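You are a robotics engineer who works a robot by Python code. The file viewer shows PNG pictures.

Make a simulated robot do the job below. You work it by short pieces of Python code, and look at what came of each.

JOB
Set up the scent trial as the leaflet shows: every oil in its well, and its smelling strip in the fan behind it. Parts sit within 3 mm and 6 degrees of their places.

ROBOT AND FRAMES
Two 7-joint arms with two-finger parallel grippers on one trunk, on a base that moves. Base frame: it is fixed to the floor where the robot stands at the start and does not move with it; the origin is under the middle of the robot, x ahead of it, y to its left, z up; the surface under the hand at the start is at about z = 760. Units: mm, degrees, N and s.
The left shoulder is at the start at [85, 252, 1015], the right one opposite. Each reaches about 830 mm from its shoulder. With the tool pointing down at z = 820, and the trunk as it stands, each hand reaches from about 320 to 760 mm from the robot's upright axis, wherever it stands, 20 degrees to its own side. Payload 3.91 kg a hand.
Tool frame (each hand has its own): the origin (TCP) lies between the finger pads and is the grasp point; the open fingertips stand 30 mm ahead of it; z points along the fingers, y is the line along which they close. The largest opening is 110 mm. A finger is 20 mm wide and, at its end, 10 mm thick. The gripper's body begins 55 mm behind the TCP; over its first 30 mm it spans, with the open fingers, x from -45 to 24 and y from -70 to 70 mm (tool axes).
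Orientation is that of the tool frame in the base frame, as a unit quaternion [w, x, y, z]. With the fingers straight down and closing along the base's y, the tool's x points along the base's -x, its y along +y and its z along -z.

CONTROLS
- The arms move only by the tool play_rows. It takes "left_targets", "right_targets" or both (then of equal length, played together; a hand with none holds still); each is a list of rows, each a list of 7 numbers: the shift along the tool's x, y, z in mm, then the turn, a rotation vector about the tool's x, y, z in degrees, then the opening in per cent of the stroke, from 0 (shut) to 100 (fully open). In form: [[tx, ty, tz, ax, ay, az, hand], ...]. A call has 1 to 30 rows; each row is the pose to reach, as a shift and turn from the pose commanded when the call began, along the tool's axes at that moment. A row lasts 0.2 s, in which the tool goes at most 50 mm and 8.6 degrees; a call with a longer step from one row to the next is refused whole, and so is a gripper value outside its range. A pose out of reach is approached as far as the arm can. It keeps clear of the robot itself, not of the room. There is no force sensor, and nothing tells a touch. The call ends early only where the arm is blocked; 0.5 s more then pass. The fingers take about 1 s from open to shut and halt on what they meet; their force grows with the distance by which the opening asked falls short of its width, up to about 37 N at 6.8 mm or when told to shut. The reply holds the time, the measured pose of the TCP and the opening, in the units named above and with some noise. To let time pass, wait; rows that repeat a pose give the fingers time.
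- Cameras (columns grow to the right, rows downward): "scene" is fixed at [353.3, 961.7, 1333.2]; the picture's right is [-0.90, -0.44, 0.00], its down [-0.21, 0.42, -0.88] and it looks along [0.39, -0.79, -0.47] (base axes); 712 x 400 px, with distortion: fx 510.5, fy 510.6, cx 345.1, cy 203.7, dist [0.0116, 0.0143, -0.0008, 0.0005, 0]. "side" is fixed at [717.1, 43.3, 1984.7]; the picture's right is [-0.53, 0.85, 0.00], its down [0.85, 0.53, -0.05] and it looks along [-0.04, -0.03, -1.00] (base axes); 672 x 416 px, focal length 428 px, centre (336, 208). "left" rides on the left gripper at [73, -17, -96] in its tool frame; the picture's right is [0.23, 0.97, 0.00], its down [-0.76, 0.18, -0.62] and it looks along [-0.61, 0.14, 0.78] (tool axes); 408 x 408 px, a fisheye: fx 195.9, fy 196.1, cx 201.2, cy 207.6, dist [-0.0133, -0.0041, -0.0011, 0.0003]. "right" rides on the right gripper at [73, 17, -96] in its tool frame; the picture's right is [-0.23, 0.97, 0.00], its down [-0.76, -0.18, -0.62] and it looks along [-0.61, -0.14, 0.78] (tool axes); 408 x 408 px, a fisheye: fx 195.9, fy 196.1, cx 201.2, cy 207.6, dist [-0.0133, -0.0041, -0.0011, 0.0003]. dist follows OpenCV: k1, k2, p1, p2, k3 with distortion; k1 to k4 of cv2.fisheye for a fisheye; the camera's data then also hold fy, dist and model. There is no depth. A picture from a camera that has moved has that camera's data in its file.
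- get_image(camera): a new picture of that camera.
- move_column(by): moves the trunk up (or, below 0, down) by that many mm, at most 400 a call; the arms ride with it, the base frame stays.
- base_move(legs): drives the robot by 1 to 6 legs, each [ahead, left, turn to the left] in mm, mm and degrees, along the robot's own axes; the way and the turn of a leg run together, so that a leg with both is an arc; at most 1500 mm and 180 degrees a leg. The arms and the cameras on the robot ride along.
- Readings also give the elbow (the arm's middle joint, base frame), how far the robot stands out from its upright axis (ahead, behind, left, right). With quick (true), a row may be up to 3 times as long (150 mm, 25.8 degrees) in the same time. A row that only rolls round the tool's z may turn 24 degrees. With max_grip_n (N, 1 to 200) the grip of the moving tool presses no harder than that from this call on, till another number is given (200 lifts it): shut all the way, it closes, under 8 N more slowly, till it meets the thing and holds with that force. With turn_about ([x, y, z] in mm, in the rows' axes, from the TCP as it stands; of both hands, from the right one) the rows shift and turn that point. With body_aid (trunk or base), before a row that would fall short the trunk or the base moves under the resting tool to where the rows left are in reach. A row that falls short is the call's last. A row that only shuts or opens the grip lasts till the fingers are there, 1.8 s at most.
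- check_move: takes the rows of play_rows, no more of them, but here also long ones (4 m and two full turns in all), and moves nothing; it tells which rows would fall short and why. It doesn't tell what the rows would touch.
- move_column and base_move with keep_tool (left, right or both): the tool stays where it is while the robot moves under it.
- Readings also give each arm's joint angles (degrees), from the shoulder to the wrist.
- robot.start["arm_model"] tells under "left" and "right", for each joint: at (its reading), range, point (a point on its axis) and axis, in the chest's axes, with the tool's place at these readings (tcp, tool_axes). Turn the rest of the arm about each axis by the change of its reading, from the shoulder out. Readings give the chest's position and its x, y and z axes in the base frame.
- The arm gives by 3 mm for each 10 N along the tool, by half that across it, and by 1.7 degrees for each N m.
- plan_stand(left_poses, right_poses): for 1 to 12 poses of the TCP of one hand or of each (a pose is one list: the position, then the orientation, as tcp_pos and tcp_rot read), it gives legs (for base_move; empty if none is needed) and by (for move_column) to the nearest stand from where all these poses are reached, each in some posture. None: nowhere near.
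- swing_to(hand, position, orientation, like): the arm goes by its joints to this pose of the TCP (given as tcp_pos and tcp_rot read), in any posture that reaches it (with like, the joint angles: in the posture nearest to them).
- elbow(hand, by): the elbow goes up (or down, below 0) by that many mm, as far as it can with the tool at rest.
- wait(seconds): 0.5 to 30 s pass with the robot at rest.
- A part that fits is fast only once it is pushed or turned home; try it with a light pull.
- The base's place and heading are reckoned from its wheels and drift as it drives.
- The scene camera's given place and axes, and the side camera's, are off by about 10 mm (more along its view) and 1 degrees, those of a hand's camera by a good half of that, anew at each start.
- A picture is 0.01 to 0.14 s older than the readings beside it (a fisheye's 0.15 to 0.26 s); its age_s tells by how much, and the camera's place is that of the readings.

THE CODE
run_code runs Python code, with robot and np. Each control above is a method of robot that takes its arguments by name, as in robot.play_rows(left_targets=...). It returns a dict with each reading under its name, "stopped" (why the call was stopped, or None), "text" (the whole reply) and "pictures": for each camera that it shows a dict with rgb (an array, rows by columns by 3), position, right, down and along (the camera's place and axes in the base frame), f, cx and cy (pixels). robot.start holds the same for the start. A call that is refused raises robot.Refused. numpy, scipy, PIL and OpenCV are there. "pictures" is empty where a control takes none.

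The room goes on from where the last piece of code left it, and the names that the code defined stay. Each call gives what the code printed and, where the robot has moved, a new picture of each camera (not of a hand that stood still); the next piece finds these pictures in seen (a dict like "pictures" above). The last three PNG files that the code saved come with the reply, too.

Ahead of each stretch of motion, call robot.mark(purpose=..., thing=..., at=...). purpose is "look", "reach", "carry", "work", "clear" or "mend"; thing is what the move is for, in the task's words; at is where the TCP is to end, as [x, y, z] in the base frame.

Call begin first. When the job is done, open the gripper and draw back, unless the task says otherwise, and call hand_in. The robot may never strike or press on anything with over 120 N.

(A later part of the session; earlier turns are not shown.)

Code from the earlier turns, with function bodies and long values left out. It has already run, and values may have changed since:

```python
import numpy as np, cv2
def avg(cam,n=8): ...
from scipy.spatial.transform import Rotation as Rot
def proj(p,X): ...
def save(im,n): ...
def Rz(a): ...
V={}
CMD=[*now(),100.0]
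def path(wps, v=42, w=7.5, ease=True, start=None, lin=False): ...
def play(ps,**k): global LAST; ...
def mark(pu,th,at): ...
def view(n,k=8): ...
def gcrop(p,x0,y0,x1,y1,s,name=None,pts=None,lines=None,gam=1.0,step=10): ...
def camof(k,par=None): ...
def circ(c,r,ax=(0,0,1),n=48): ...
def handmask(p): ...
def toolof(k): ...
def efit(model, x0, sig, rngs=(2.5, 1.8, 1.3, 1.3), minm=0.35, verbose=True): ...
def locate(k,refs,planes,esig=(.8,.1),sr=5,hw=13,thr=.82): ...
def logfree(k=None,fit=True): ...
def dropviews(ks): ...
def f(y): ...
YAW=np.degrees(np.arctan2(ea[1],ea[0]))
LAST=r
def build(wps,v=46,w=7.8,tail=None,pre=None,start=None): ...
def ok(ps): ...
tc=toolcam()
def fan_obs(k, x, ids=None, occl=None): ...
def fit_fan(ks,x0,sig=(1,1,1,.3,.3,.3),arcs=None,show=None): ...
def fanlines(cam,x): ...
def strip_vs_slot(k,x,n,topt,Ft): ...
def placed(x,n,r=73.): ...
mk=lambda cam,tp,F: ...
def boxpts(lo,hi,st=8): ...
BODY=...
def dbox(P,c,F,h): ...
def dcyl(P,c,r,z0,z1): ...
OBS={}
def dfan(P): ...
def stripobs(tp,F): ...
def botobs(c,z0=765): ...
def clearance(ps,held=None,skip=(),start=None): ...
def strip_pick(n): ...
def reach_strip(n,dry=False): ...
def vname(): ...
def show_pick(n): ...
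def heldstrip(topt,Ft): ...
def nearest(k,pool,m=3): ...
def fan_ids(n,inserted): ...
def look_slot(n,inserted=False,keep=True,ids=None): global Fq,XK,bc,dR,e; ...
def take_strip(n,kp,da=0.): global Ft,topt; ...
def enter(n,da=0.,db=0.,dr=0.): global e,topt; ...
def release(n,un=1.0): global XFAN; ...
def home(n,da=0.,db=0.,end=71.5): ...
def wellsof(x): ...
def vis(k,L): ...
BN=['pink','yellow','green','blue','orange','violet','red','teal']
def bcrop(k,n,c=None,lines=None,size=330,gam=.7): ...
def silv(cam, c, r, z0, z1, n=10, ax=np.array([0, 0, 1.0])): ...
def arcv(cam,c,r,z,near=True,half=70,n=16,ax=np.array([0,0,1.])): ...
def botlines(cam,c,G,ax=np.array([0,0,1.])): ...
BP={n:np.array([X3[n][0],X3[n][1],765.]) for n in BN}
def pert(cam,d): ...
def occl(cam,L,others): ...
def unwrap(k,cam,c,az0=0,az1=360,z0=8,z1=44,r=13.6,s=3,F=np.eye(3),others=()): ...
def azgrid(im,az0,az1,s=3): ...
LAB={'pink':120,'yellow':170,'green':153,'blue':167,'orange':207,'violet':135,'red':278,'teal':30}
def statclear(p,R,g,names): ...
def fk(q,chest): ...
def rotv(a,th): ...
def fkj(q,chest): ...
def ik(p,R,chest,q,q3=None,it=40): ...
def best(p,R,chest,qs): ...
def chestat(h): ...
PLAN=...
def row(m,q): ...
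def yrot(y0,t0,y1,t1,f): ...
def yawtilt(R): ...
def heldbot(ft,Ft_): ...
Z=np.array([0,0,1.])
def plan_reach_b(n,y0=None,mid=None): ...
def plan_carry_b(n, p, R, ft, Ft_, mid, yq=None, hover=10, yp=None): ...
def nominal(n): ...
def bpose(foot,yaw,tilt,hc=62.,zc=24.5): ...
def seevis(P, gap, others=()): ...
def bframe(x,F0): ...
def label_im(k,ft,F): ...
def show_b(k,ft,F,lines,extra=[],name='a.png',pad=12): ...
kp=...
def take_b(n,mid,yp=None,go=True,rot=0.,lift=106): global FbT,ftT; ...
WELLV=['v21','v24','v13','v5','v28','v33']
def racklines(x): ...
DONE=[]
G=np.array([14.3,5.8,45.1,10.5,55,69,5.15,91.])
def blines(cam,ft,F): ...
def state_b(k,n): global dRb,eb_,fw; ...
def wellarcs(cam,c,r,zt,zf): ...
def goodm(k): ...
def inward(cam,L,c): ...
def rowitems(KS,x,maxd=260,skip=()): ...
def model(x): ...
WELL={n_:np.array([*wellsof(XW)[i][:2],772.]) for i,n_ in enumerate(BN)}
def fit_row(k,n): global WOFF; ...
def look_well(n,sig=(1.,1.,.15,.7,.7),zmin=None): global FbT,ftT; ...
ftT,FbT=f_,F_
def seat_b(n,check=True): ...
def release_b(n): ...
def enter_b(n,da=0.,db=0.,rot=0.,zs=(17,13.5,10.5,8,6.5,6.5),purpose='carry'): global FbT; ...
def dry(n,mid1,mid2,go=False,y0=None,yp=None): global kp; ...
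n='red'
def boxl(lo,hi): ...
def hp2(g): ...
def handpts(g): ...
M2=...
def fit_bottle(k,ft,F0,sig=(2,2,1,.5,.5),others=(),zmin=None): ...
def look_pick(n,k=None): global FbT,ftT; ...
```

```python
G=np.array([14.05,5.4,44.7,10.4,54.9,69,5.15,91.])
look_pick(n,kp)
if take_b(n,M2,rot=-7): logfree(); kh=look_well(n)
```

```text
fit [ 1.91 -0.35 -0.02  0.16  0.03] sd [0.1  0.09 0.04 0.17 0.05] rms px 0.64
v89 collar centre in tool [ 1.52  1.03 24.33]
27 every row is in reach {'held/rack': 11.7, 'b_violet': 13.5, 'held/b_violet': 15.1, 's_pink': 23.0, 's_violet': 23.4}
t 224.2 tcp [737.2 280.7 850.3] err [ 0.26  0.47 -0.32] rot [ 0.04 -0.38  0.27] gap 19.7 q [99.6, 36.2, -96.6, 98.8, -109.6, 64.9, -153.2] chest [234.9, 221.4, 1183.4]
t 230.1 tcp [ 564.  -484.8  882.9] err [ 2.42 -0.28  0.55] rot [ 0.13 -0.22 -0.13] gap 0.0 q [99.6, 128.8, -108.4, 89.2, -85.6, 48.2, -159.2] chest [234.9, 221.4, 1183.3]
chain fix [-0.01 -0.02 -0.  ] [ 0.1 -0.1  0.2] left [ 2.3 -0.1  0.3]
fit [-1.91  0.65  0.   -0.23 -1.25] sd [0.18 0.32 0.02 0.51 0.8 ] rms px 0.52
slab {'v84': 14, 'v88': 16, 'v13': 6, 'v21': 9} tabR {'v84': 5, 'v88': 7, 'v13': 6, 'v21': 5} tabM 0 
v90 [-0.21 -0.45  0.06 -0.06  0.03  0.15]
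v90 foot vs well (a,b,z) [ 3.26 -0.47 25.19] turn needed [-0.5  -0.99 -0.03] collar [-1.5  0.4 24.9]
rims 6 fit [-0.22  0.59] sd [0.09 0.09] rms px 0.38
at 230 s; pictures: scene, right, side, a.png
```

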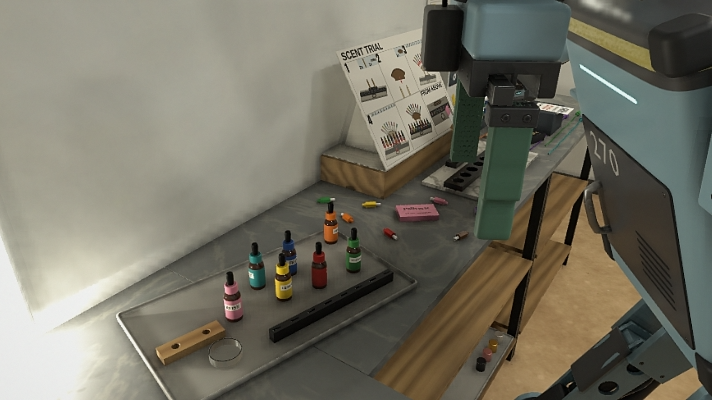

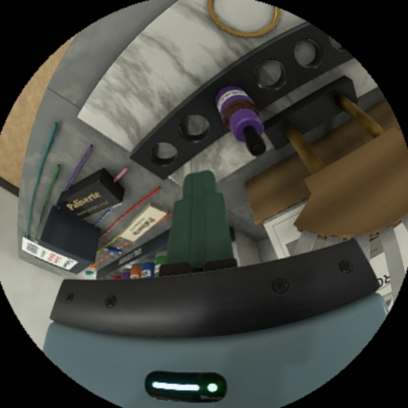

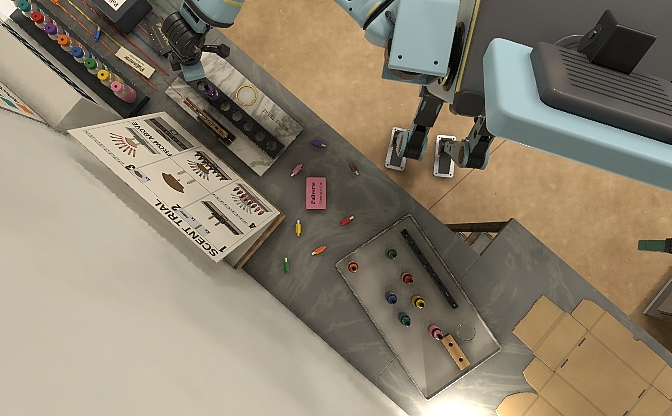

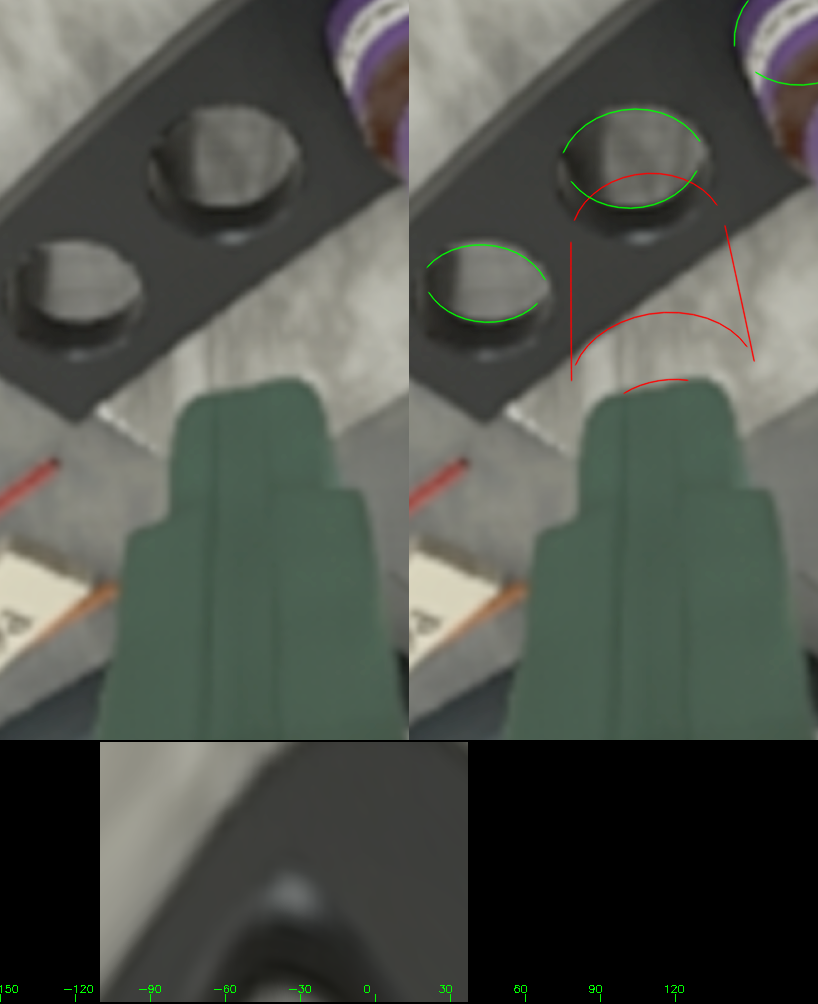

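```python
dropviews([]); 
V['S91']=avg('scene',8); V['D91']=avg('side',8)
cs=camof('scene'); cd=camof('side')
def fixedcam(base,pic): 
    q=dict(base); return q
def bl(cam,c): return [proj(cam,L) for L in blines(cam,c,np.eye(3))]
im1=gcrop(V['S91'],270,190,370,310,7,gam=.7,lines=sum([bl(cs,BP[o]) for o in['red','green','yellow','orange']],[]))
im2=gcrop(V['D91'],375,240,435,312,840/72,gam=.7,lines=[proj(cd,circ(BP[o]+[0,0,z],r)) for o in['red','green','yellow','blue'] for z,r in[(69,10.4),(91,5)]])
save(np.hstack([im1[:839],im2[:839]]),'a.png')
for kk,nn in[(kp,'red'),('v80','violet')]:
    pt,Rt=toolof(kk); f0=Rt.T@(BP[nn]-pt); F0=Rt.T@Rz(LAB[nn])
    f_,F_,L=fit_bottle(kk,f0,F0,(5,5,5,.3,.3),others=[BP[o] for o in BN if o!=nn]); print(nn,(f_+F_[:,2]*62).round(1))
save(np.hstack([gcrop(V[j],150,105,260,240,4.4,gam=.6) for j in('v80','v81',kp)]),'b.png')
```

```text
fit [-1.27  2.74 -6.21  0.01 -0.02] sd [0.26 0.25 0.48 0.05 0.05] rms px 0.39
red [-1.2  0.4 31.4]
fit [-3.25  3.38 -6.62 -0.01  0.01] sd [0.52 0.46 1.2  0.05 0.05] rms px 0.42
violet [-1.6 -0.5 32.6]
at 230 s; pictures: a.png, b.png
```

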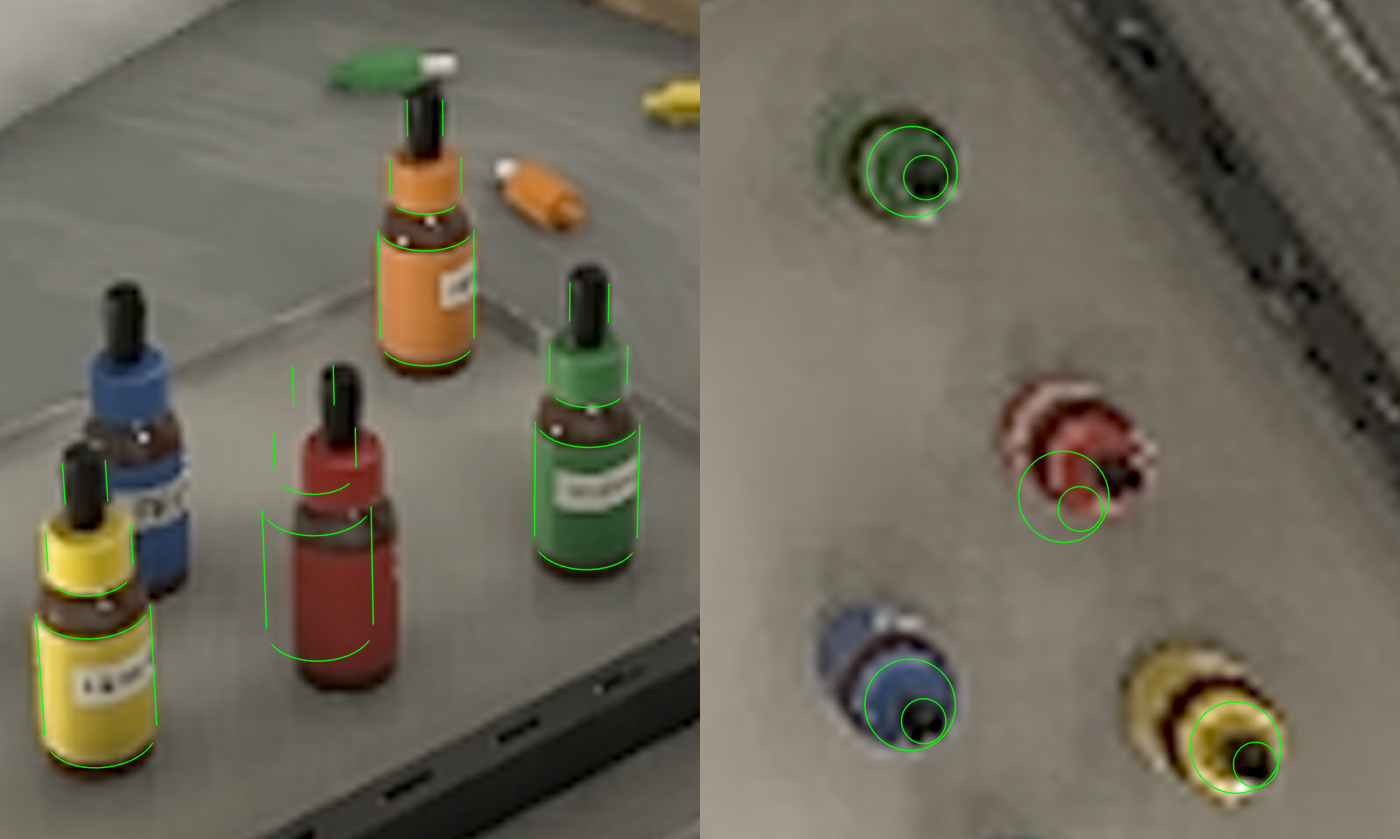

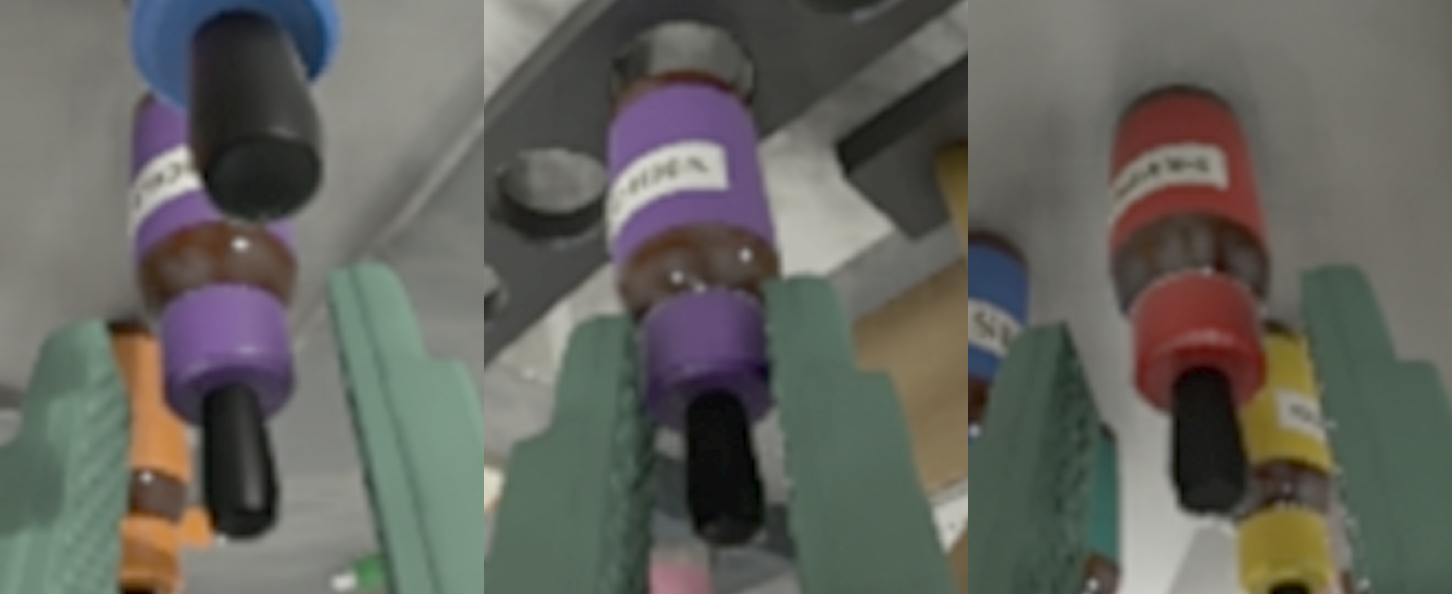

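```python
BP['red']=BP['red']+[-11.7,3.9,0]; OBS['b_red']=botobs(BP['red']); LAB['red']=271
V['S91'].update({k_:cs[k_] for k_ in('position','right','down','along')})
def fitscene(o):
    return efit(lambda x:[('S91',cs,L) for L in blines(cs,BP[o]+[x[0],x[1],0],np.eye(3))],[0,0],[3,3],rngs=(2,1.5,1.3))
for o in('green','orange','red'): print(o,end=' '); fitscene(o)
G=np.array([13.8,5.0,44.4,10.3,54.8,69,5.1,91.])
PLAN['red']=(-42,14)
M2=[(0.03,[4,-8,107]),(.25,[728,100,950]),(.55,[690,-110,925]),(.82,[570,-300,905]),(.94,[518,-425,903]),(1,[533,-482,903])]
def plan_reach_b(n,y0=None,mid=None):
    yq,t=PLAN[n]; yp=yq-(170-LAB[n]); gp,Rp=bpose(BP[n],yp,t); p=CMD[0]; ya,ta=yawtilt(CMD[1])
    if y0 is not None: ya=y0
    top=gp+Z*44; w=[]
    for f,q in (mid or []): w.append((np.array(q,float),yrot(ya,ta,yp,t,f),None if f<.25 else 34))
    w.append((top,Rp,34)); ps=build(w,tail=(gp,Rp,34,15)); return ps,gp
M1=[(0,[556,-482,912]),(.08,[575,-330,922]),(.3,[685,-140,917]),(.6,[733,40,925]),(.9,[726,220,918])]
dry(n,M1,M2)
```

```text
green fit [-0.07  1.3 ] sd [0.18 0.33] rms px 0.58
orange fit [0.1  0.19] sd [0.19 0.31] rms px 0.42
red fit [0.51 1.96] sd [0.2  0.34] rms px 0.58
23 [726. 285. 851.] every row is in reach {'b_red': 4.0, 'b_violet': 19.6, 's_violet': 25.3, 's_pink': 25.3, 's_red': 26.3}
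27 [ 561. -484.  882.] every row is in reach {'b_violet': 3.3, 'fan': 19.1, 's_red': 20.3, 's_violet': 20.4, 's_teal': 23.6} {'held/rack': 11.7, 'b_violet': 13.6, 'held/b_violet': 15.1, 's_violet': 20.4, 's_red': 20.5}
at 230 s; pictures: scene, side
```

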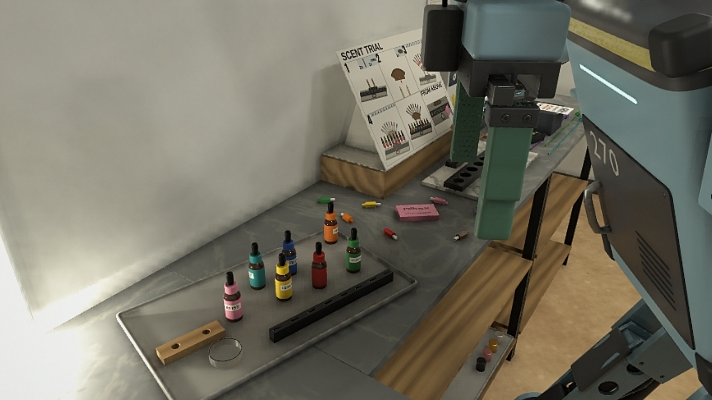

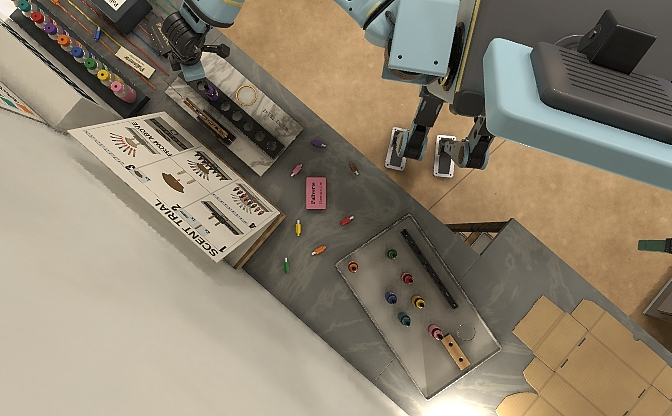

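```python
BP['red']=BP['red']+[.4,.9,0]; OBS['b_red']=botobs(BP['red'])
ps,gp=plan_reach_b(n,mid=M1); t_=ok(ps); print(t_,clearance(ps))
if 'every' in t_:
    mark('mend','red oil bottle',gp); play(ps+[ps[-1]]); kp=look_pick(n)
    V['S92']=avg('scene',8)
    pt,Rt=toolof(kp); L=[]
    for s in(-1,1): L+=[proj(cs,pt+(l*[1,s,1])@Rt.T) for l in boxl([-10,17,-2],[10,27,30])]
    save(np.hstack([gcrop(V['S92'],290,210,350,300,9,gam=.7),gcrop(V['S92'],290,210,350,300,9,gam=.7,lines=L+[(l,(255,0,0)) for l in bl(cs,BP['red'])])]),'b.png')
```

```text
every row is in reach {'b_red': 4.0, 'b_violet': 19.6, 's_violet': 25.3, 's_pink': 25.4, 's_red': 26.3}
t 235.1 tcp [727.1 288.5 851.6] err [0.43 2.9  1.04] rot [-0.06 -0.04 -0.04] gap 34.3 q [93.4, 35.1, -88.1, 100.0, -114.5, 71.5, -149.6] chest [234.0, 222.8, 1181.0]
chain fix [ 0.01 -0.02 -0.02] [0.3 0.  0.2] left [0.1 2.9 0.9]
fit [ 1.66 -0.55 -0.02  0.4   0.03] sd [0.09 0.08 0.04 0.16 0.06] rms px 0.72
v91 collar centre in tool [ 4.42 -1.52 24.04]
at 235 s; pictures: scene, right, side, a.png, b.png
```

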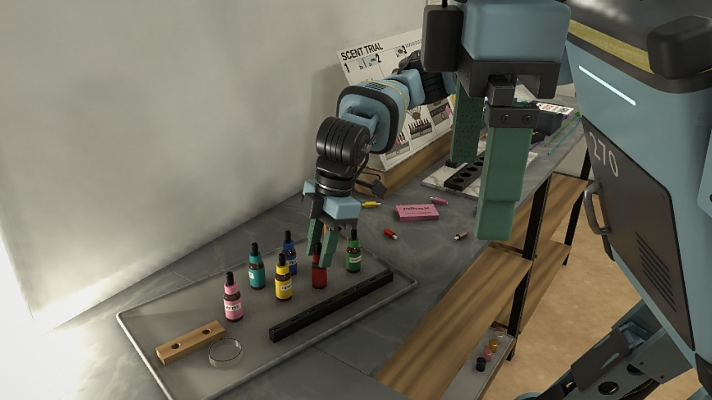

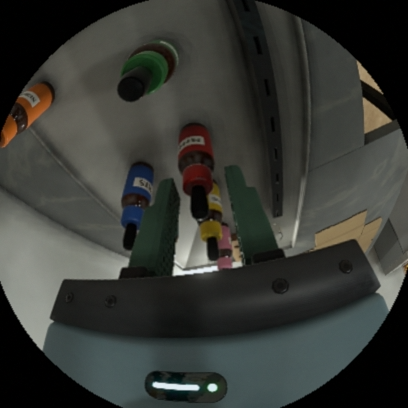

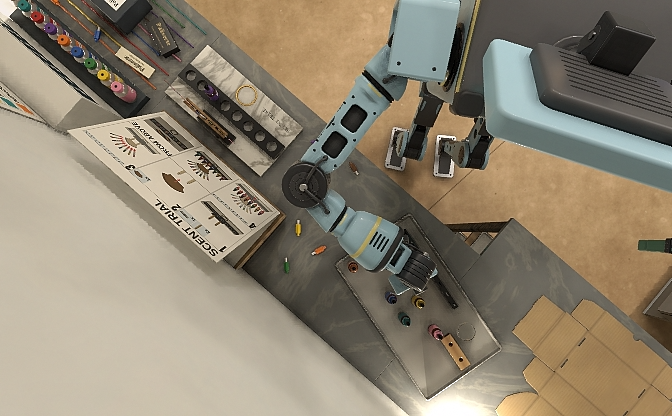

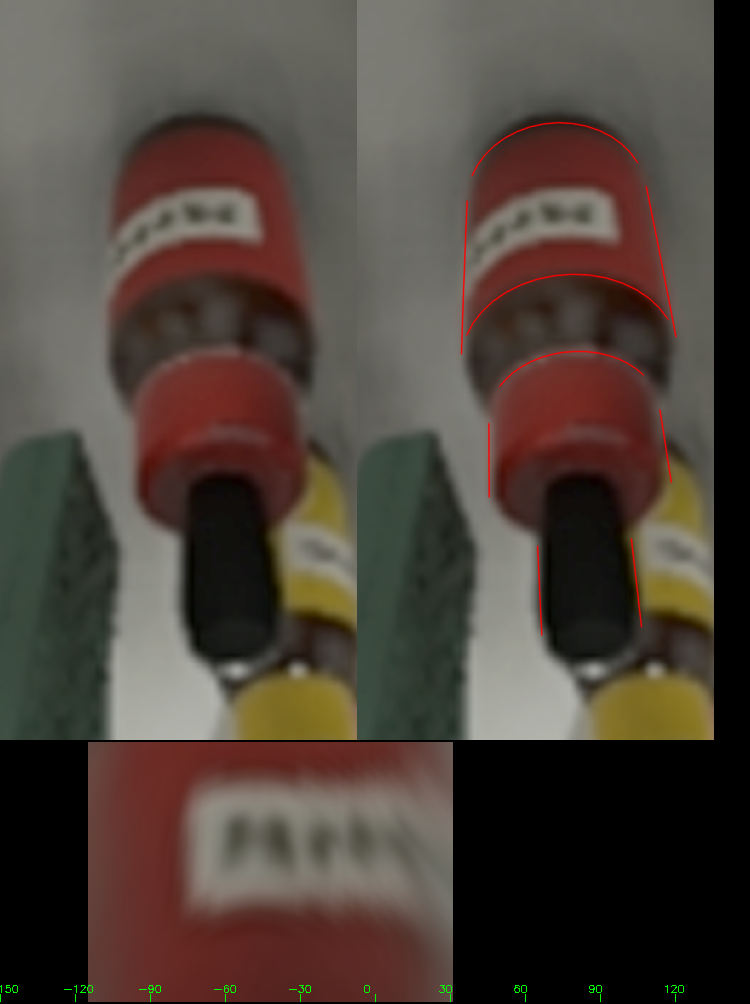

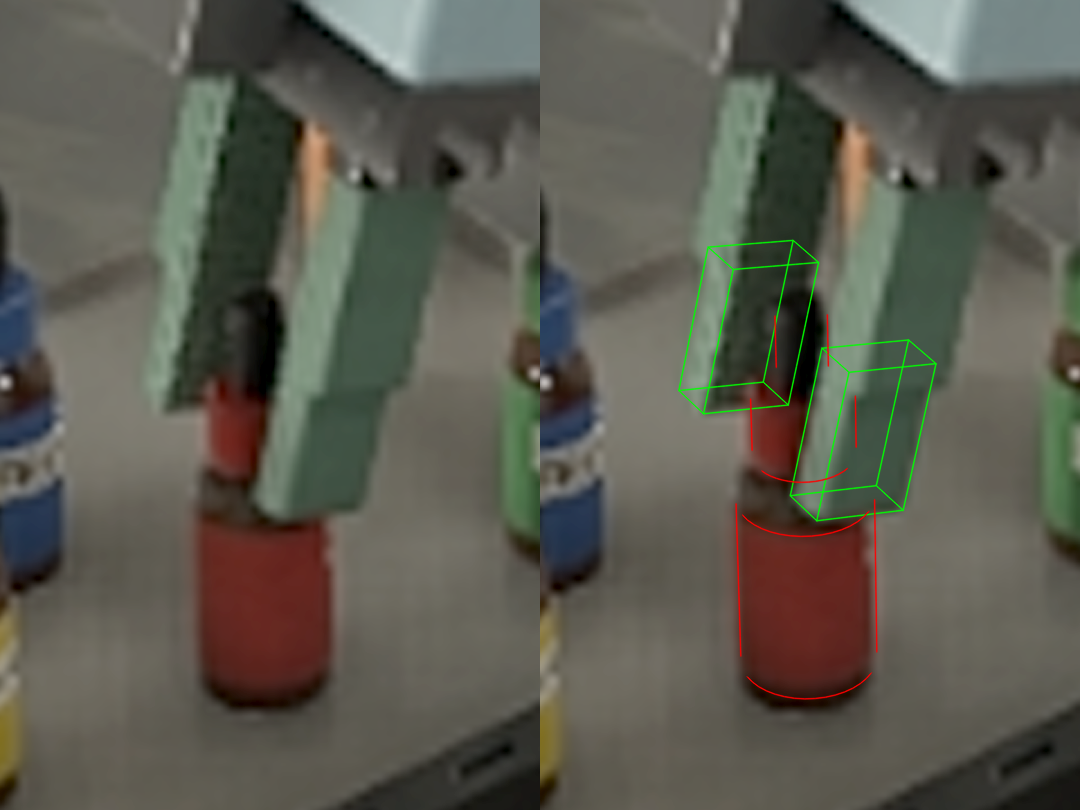

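```python
def handpts(g):
    P=[BODY]
    for s in(-1,1):
        for lo,hi in[([-10,g/2,6],[10,g/2+10.5,30]),([-10,g/2,-55],[10,g/2+15.5,6])]:
            q=boxpts(lo,hi,4); q[:,1]*=s; P.append(q)
    return np.vstack(P)
def grip_b(n,rot=0.,zc=24.,purpose='reach'):
    global ftT,FbT,P0
    R=CMD[1]; c=ftT+FbT[:,2]*62; d=(c-[0,0,zc])*[.85,1,.85]; p=CMD[0]+R@d; ftT=ftT-d; FbT=FbT@Rz(rot); P0=p
    mark(purpose,n+' oil bottle',p); play([(p,R,27/1.1),(p,R,0),(p,R,0)],max_grip_n=200); g0=LAST['right_finger_gap']
    if not 15<g0<22.5: print('bad grip'); return False
    mark('carry',n+' oil bottle',p+Z*24); play([(p+Z*z,R,0) for z in(5,14,24,24)])
    k=vname(); view(k); f,F,L=fit_bottle(k,ftT,FbT,(1.5,1,.2,.7,.7)); print(k,'collar',(f+F[:,2]*62).round(1),'tilt change',np.degrees(Rot.from_matrix(FbT.T@F).as_rotvec()).round(1)); show_b(k,f,F,L)
    if abs(LAST['right_finger_gap']-g0)>1: return False
    ftT,FbT=f,F; OBS.pop('b_'+n,None); return True
print(grip_b(n,-4,purpose='mend'))
```

```text
t 236.0 tcp [726.6 283.7 849.2] err [ 0.15  1.96 -0.56] rot [ 0.05  0.01 -0.01] gap 19.7 q [93.2, 35.9, -88.1, 100.8, -114.7, 71.3, -149.5] chest [233.9, 222.8, 1181.0]
t 237.0 tcp [727.3 282.6 871.9] err [ 0.88  0.83 -1.88] rot [ 0.06 -0.06 -0.05] gap 19.7 q [95.2, 36.7, -87.0, 102.5, -112.7, 73.5, -149.3] chest [233.9, 222.8, 1181.0]
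fit [-2.53  1.49 -0.    0.57  0.61] sd [0.08 0.08 0.03 0.17 0.22] rms px 0.38
v92 collar [-2.2 -0.1 24.7] tilt change [0.6 0.6 0. ]
True
at 237 s; pictures: scene, right, side, a.png
```

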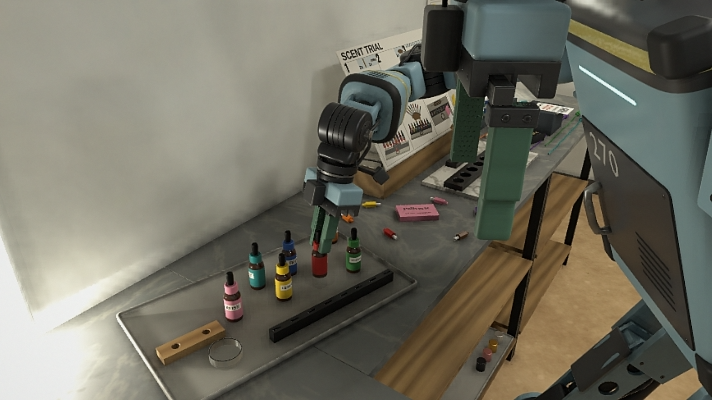

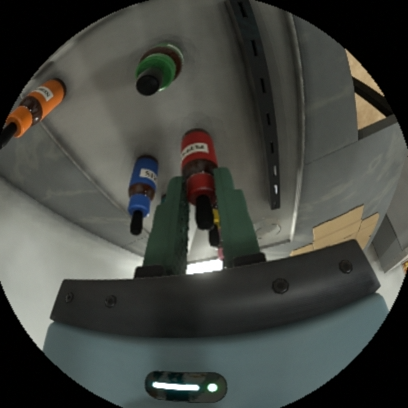

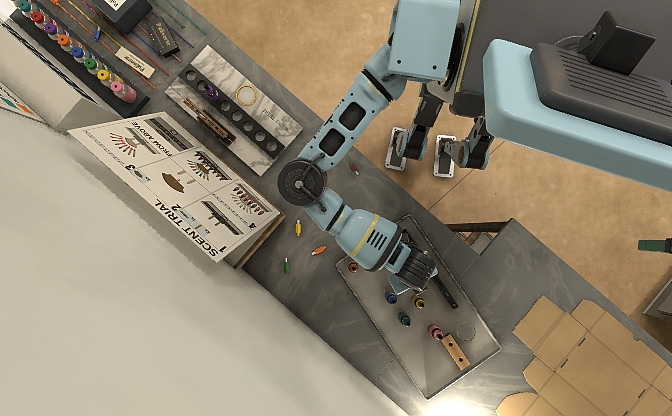

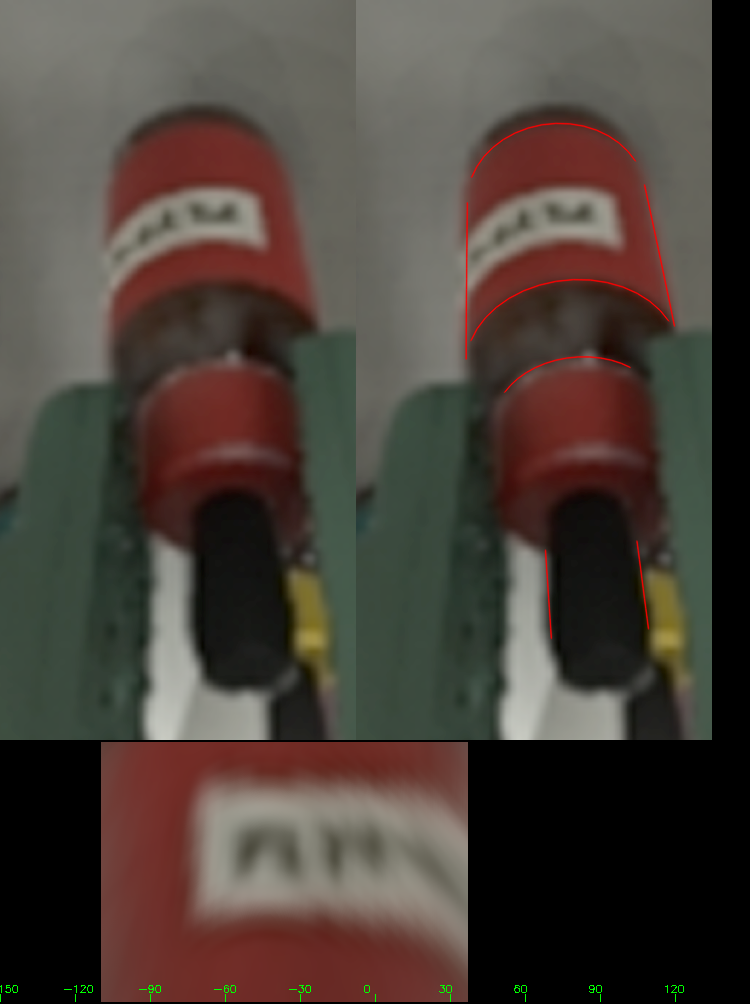

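```python
def carry_b(n,mid,yp=None,go=True):
    p,R=CMD[0],CMD[1]; Rq=Rz(170)@FbT.T; h=WELL[n]+Z*22-Rq@ftT; y1,t1=yawtilt(Rq); y0,t0=yawtilt(R)
    if yp is not None: y0=yp
    y1=y1+360*np.round((PLAN[n][0]-y1)/360)
    w=[(P0+np.array(q,float) if i==0 else np.array(q,float),yrot(y0,t0,y1,t1,f)) for i,(f,q) in enumerate(mid)]+[(h+Z*22,Rq)]
    ps=build(w,tail=(h,Rq,None,11)); t_=ok(ps+[(h-Z*24,Rq,0)]); cl=clearance(ps,heldbot(ftT,FbT)); print(len(ps),round(y1),t_[:300],cl)
    if 'every' not in t_ or min(cl.values())<7 or not go: return False
    mark('carry',n+' oil bottle',h-Z*22); play(ps+[ps[-1]]*2); return LAST['right_finger_gap']>15
def look_pick(n,k=None):
    global ftT,FbT
    if k is None: k=vname(); view(k); logfree()
    pt,Rt=toolof(k); pt[2]=(pt[2]+CMD[0][2])/2; f0=Rt.T@(BP[n]-pt); F0=Rt.T@Rz(LAB[n])
    f,FbT,L=fit_bottle(k,f0+F0[:,2]*-3,F0,(4,4,4,.3,.3),others=[BP[o] for o in BN if o not in DONE and o!=n]); show_b(k,f,FbT,L)
    dz=(f0-f)@F0[:,2]; ftT=f+F0[:,2]*dz; print(k,'picture height lag',dz.round(1),'collar centre in tool',(ftT+FbT[:,2]*62).round(2)); return k
if carry_b(n,M2): logfree(); kh=look_well(n)
```

```text
25 -38 every row is in reach {'held/rack': 9.2, 'b_violet': 10.9, 'held/b_violet': 15.1, 's_pink': 22.6, 's_violet': 25.2}
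t 242.5 tcp [ 561.7 -482.8  879.5] err [ 1.9   0.51 -0.12] rot [-0.19  0.21 -0.07] gap 19.7 q [97.3, 128.1, -108.9, 89.0, -83.2, 47.2, -160.6] chest [234.2, 220.8, 1184.2]
chain fix [-0.    0.01  0.03] [0.5 0.1 0.1] left [ 1.4  0.5 -0.2]
fit [-0.04  0.16  0.   -0.33 -0.79] sd [0.08 0.07 0.02 0.16 0.18] rms px 0.57
slab {'v84': 12, 'v88': 13, 'v13': 6, 'v21': 6} tabR {'v84': 5, 'v88': 9, 'v13': 6, 'v21': 6} tabM 0 
v93 [-1.48 -0.56  0.48 -0.02  0.11  0.12]
v93 foot vs well (a,b,z) [-0.82 -0.06 22.27] turn needed [-0.26 -1.04 -0.05] collar [-2.3 -0.2 24.7]
rims 5 fit [0.32 0.91] sd [0.09 0.11] rms px 0.42
at 243 s; pictures: scene, right, side, a.png
```

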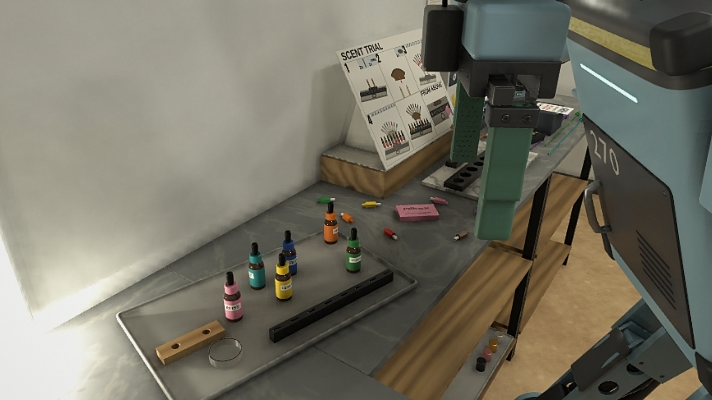

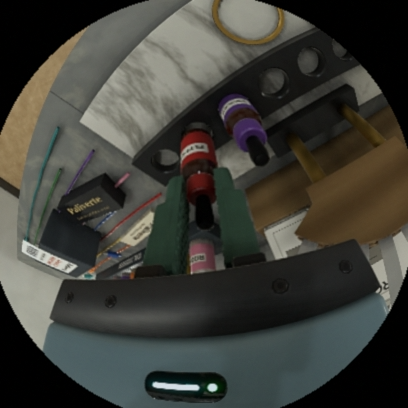

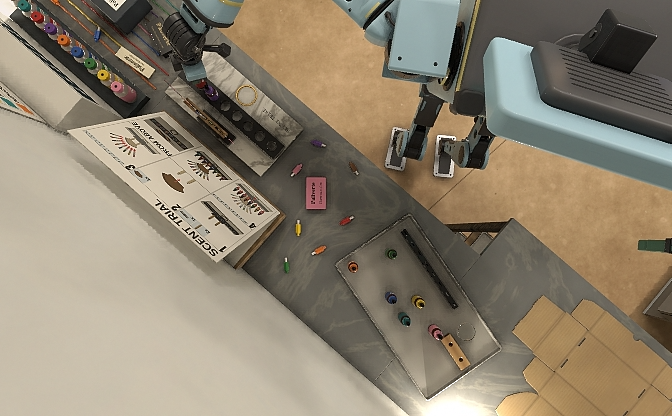

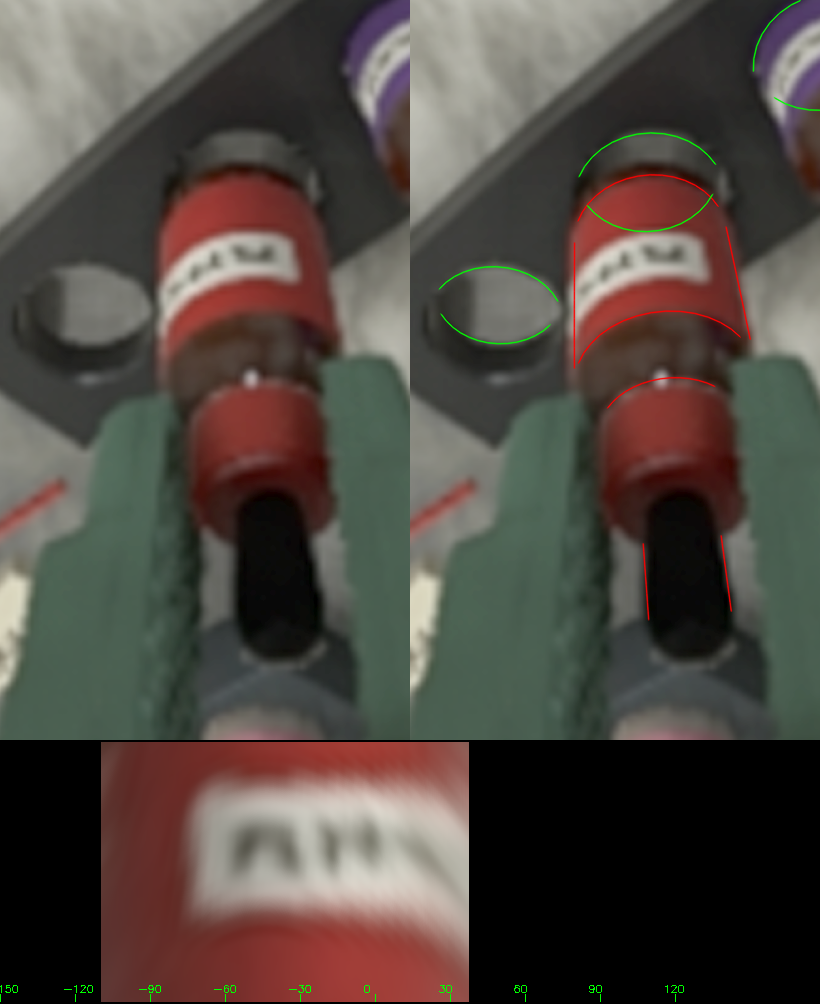

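```python
k=enter_b(n,0,0,-2)
```

```text
t 244.1 tcp [ 559.1 -481.6  862.8] err [-0.3   0.69 -0.97] rot [-0.12  0.06  0.04] gap 19.7 q [99.2, 127.7, -112.2, 88.1, -82.7, 44.2, -163.6] chest [234.3, 220.9, 1184.2]
fit [-0.07  0.05  0.   -0.89 -1.26] sd [0.09 0.08 0.02 0.48 0.68] rms px 0.59
slab {'v84': 10, 'v88': 9, 'v13': 4, 'v21': 7} tabR {'v84': 5, 'v88': 7, 'v13': 5, 'v21': 3} tabM 0 
v94 [ 0.2  -1.21  0.88 -0.06  0.03 -0.03]
v94 foot vs well (a,b,z) [-1.11  1.25  6.32] turn needed [-1.12 -0.86  0.01] collar [-2.4 -0.3 24.7]
rims 5 fit [-0.19  0.38] sd [0.09 0.09] rms px 0.33
at 244 s; pictures: scene, right, side, a.png
```

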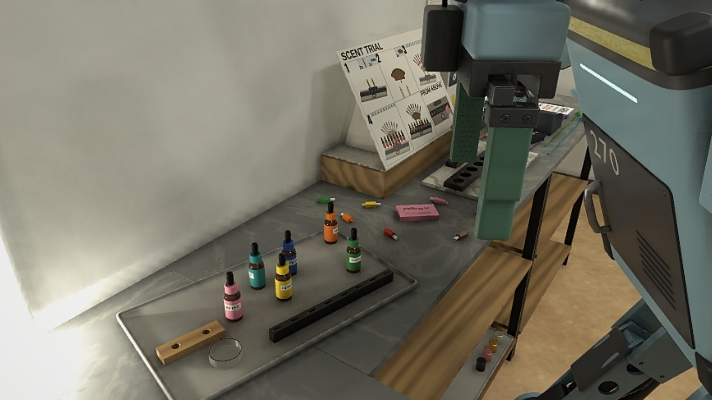

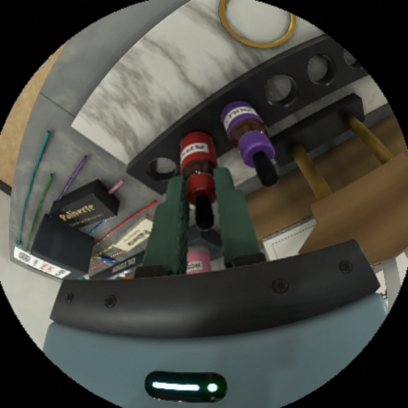

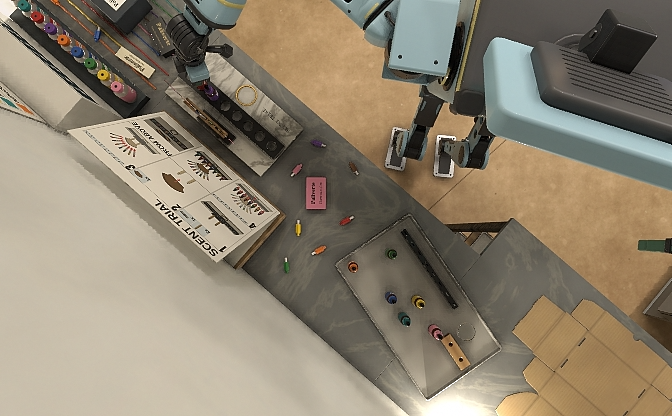

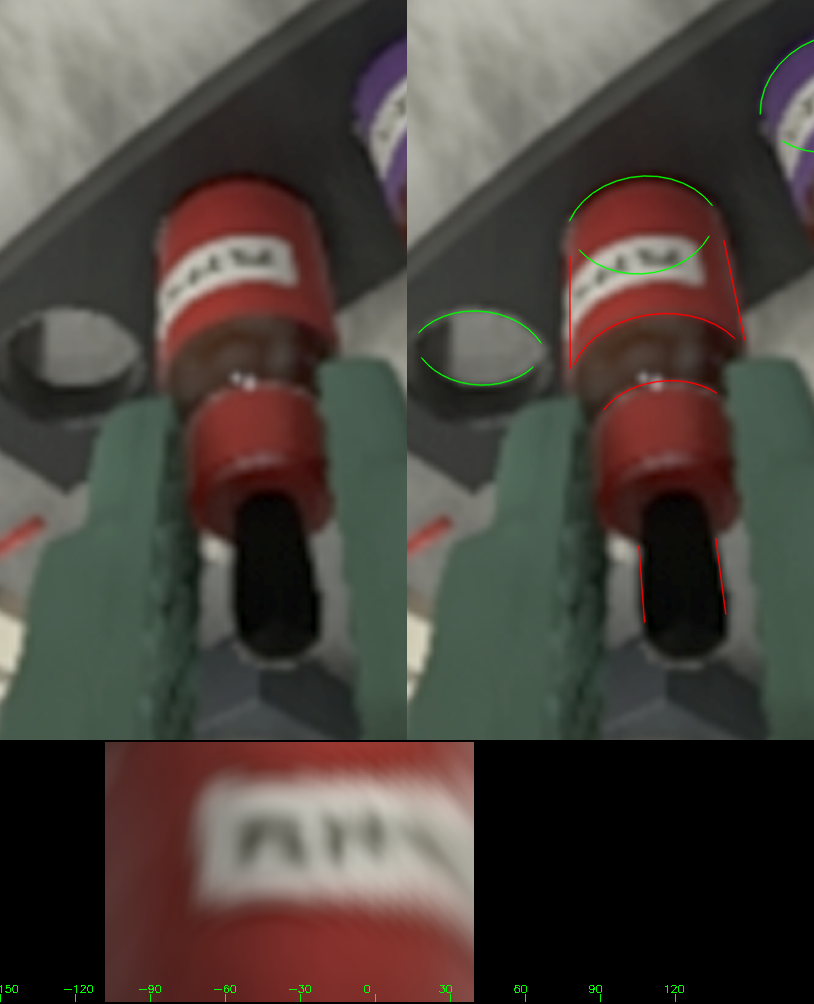

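```python
def seat_b(n):
    p,R=CMD[0].copy(),CMD[1]; z0=eb_[2]
    mark('carry',n+' oil bottle',p-Z*z0); play([(p-Z*(z0-z),R,0) for z in [z for z in(3.2,) if z<z0-1.5]+[.3,-1.6,-1.6]])
    return look_well(n,(.4,.4,.1,.2,.2),zmin=787)
def release_b(n,op=27):
    R=CMD[1]; p=CMD[0]+Z*.8; t=p+Z*46
    mark('clear',n+' oil bottle',t)
    play([(p,R,op/1.1),(p+Z*1,R,op/1.1)]+path([(t,R,op)],v=24,start=[p+Z*1,R,op/1.1]))
    DONE.append(n); OBS['b_'+n]=botobs(WELL[n],772)
    k=vname(); view(k); m=handmask(V[k]); cam=camof(k)
    for o in DONE: cv2.fillConvexPoly(m,cv2.convexHull(proj(cam,WELL[o]+np.vstack([circ([0,0,12],16),circ([0,0,55],15),circ([0,0,92],7)])).astype(np.int32)),0)
    locate(k,nearest(k,WELLV,4),['slab','tabR','tabM']); WELLV.append(k); pt,Rt=toolof(k)
    f,F,L=fit_bottle(k,Rt.T@(WELL[n]-pt),Rt.T@Rz(170),(.4,.4,3,.6,.6),zmin=787); print(k,'seated foot',((pt+Rt@f-WELL[n])@Rz(YAW)).round(2),'lean',np.degrees((Rt@F)[:2,2]).round(2))
    show_b(k,f,F,L,name='a.png',pad=26); return k
k=seat_b(n)
if eb_[2]<2: k=release_b(n,26.5)
```

```text
t 244.9 tcp [ 559.4 -482.6  855.7] err [-0.01 -0.37 -0.16] rot [-0.14  0.25 -0.09] gap 19.7 q [99.5, 126.9, -113.5, 87.7, -82.9, 43.1, -163.2] chest [234.1, 221.1, 1184.3]
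fit [-0.02  0.    0.    0.   -0.  ] sd [0.09 0.08 0.02 0.03 0.03] rms px 0.61
slab {'v84': 11, 'v88': 13, 'v13': 6, 'v21': 8} tabR {'v84': 8, 'v88': 17, 'v13': 8, 'v21': 8} tabM 0 
v95 [ 0.26 -0.2   0.7  -0.1   0.06  0.14]
v95 foot vs well (a,b,z) [-0.92  1.3  -0.97] turn needed [-1.06 -1.09 -0.04] collar [-2.4 -0.3 24.7]
rims 4 fit [0.07 0.46] sd [0.09 0.11] rms px 0.38
t 246.6 tcp [ 559.6 -483.1  903.7] err [ 0.21 -0.86  0.98] rot [-0.03 -0.24 -0.03] gap 26.5 q [96.7, 130.7, -105.1, 90.4, -81.6, 49.1, -164.2] chest [233.5, 221.7, 1182.4]
slab {'v88': 14, 'v84': 13, 'v13': 8, 'v21': 8} tabR {'v88': 7, 'v84': 4, 'v13': 4, 'v21': 4} tabM 0 
v96 [ 0.13 -0.67 -0.74 -0.08  0.09  0.13]
fit [ 1.   -1.71  1.44  0.61 -0.41] sd [0.52 0.36 1.08 0.43 0.59] rms px 0.61
v96 seated foot [-1.44  1.05  1.44] lean [0.51 0.53]
at 247 s; pictures: scene, right, side, a.png
```

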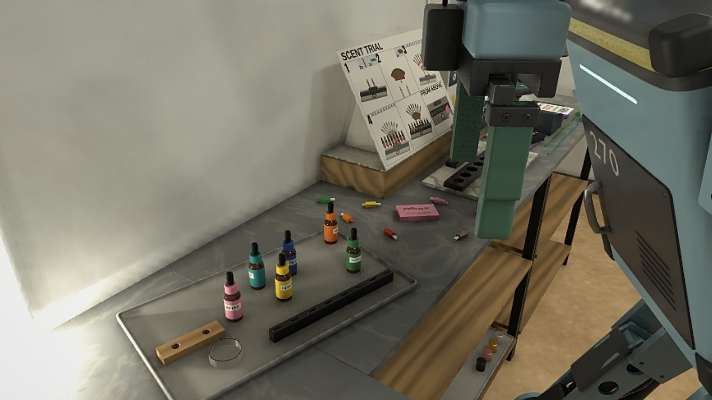

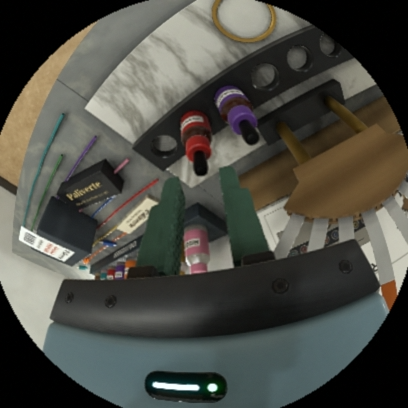

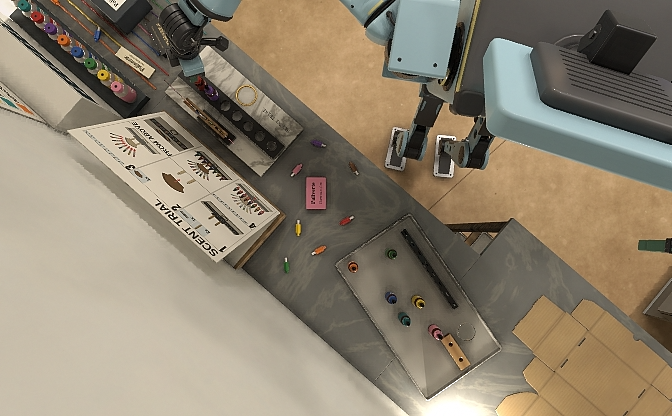

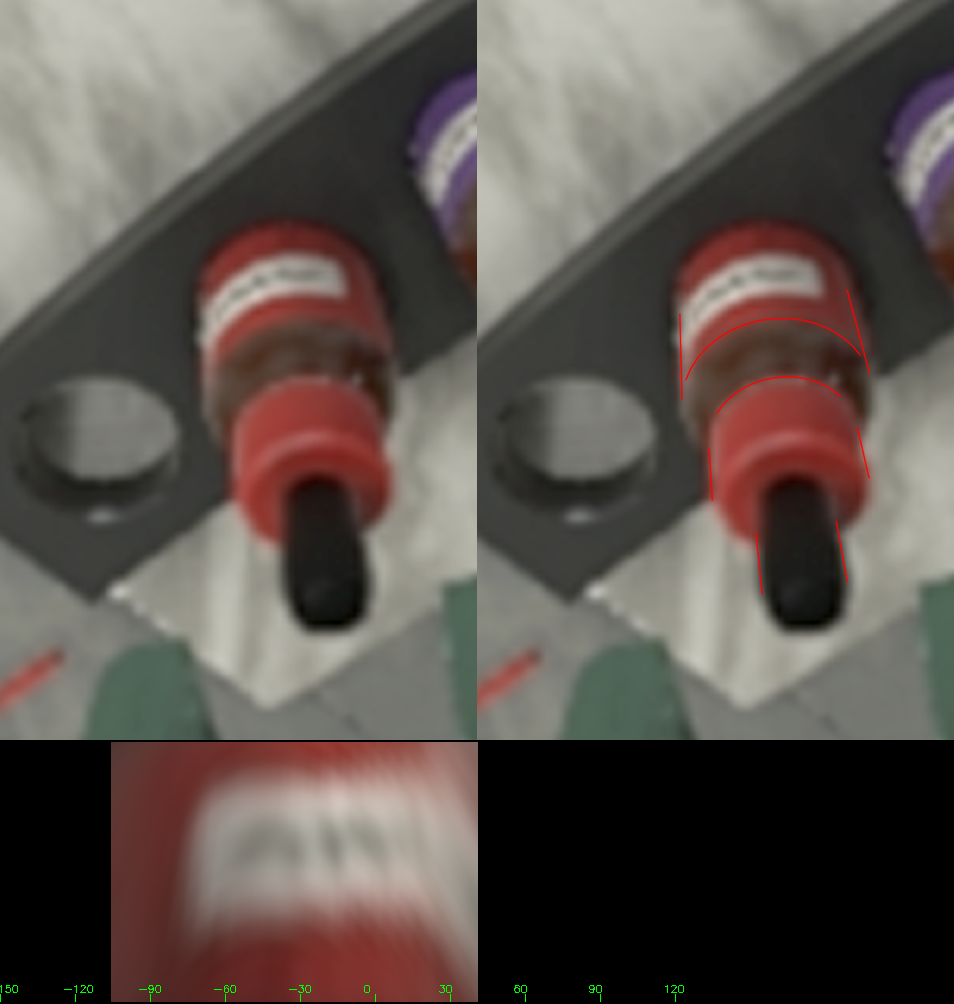

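```python
G=np.array([14.05,5.4,44.7,10.4,54.9,69,5.1,91.])
n='orange'; PLAN[n]=(-35,16)
M1=[(.05,[580,-380,915]),(.35,[675,-170,915]),(.75,[735,10,912])]
M2=[(0.03,[-10,-22,58]),(.3,[725,0,915]),(.6,[680,-150,912]),(.88,[600,-310,905])]
r_=dry(n,M1,M2,go=True)
```

```text
19 [775. 144. 850.] every row is in reach {'b_orange': 3.8, 'b_violet': 9.4, 'b_red': 10.6, 's_green': 22.9, 'fan': 23.7}
19 [ 575. -397.  882.] every row is in reach {'b_violet': 4.9, 'fan': 25.0, 's_yellow': 27.2, 's_pink': 27.4, 's_green': 29.1} {'held/rack': 11.7, 'b_violet': 14.9, 'held/b_violet': 15.1, 's_yellow': 27.2, 's_pink': 27.4}
t 250.8 tcp [774.7 143.7 848.3] err [-0.46 -0.49 -2.03] rot [-0.1  -0.2  -0.02] gap 34.3 q [89.1, 51.9, -84.8, 107.5, -124.1, 78.2, -100.5] chest [233.6, 221.7, 1182.2]
chain fix [-0.01 -0.02 -0.01] [ 0.1  0.  -0.2] left [-0.6 -0.5 -1.8]
fit [-1.73 -0.64 -0.7  -0.01  0.02] sd [0.28 0.18 0.42 0.05 0.05] rms px 0.45
v97 picture height lag 3.7 collar centre in tool [-1.93  1.83 23.92]
at 251 s; pictures: scene, right, side, a.png
```

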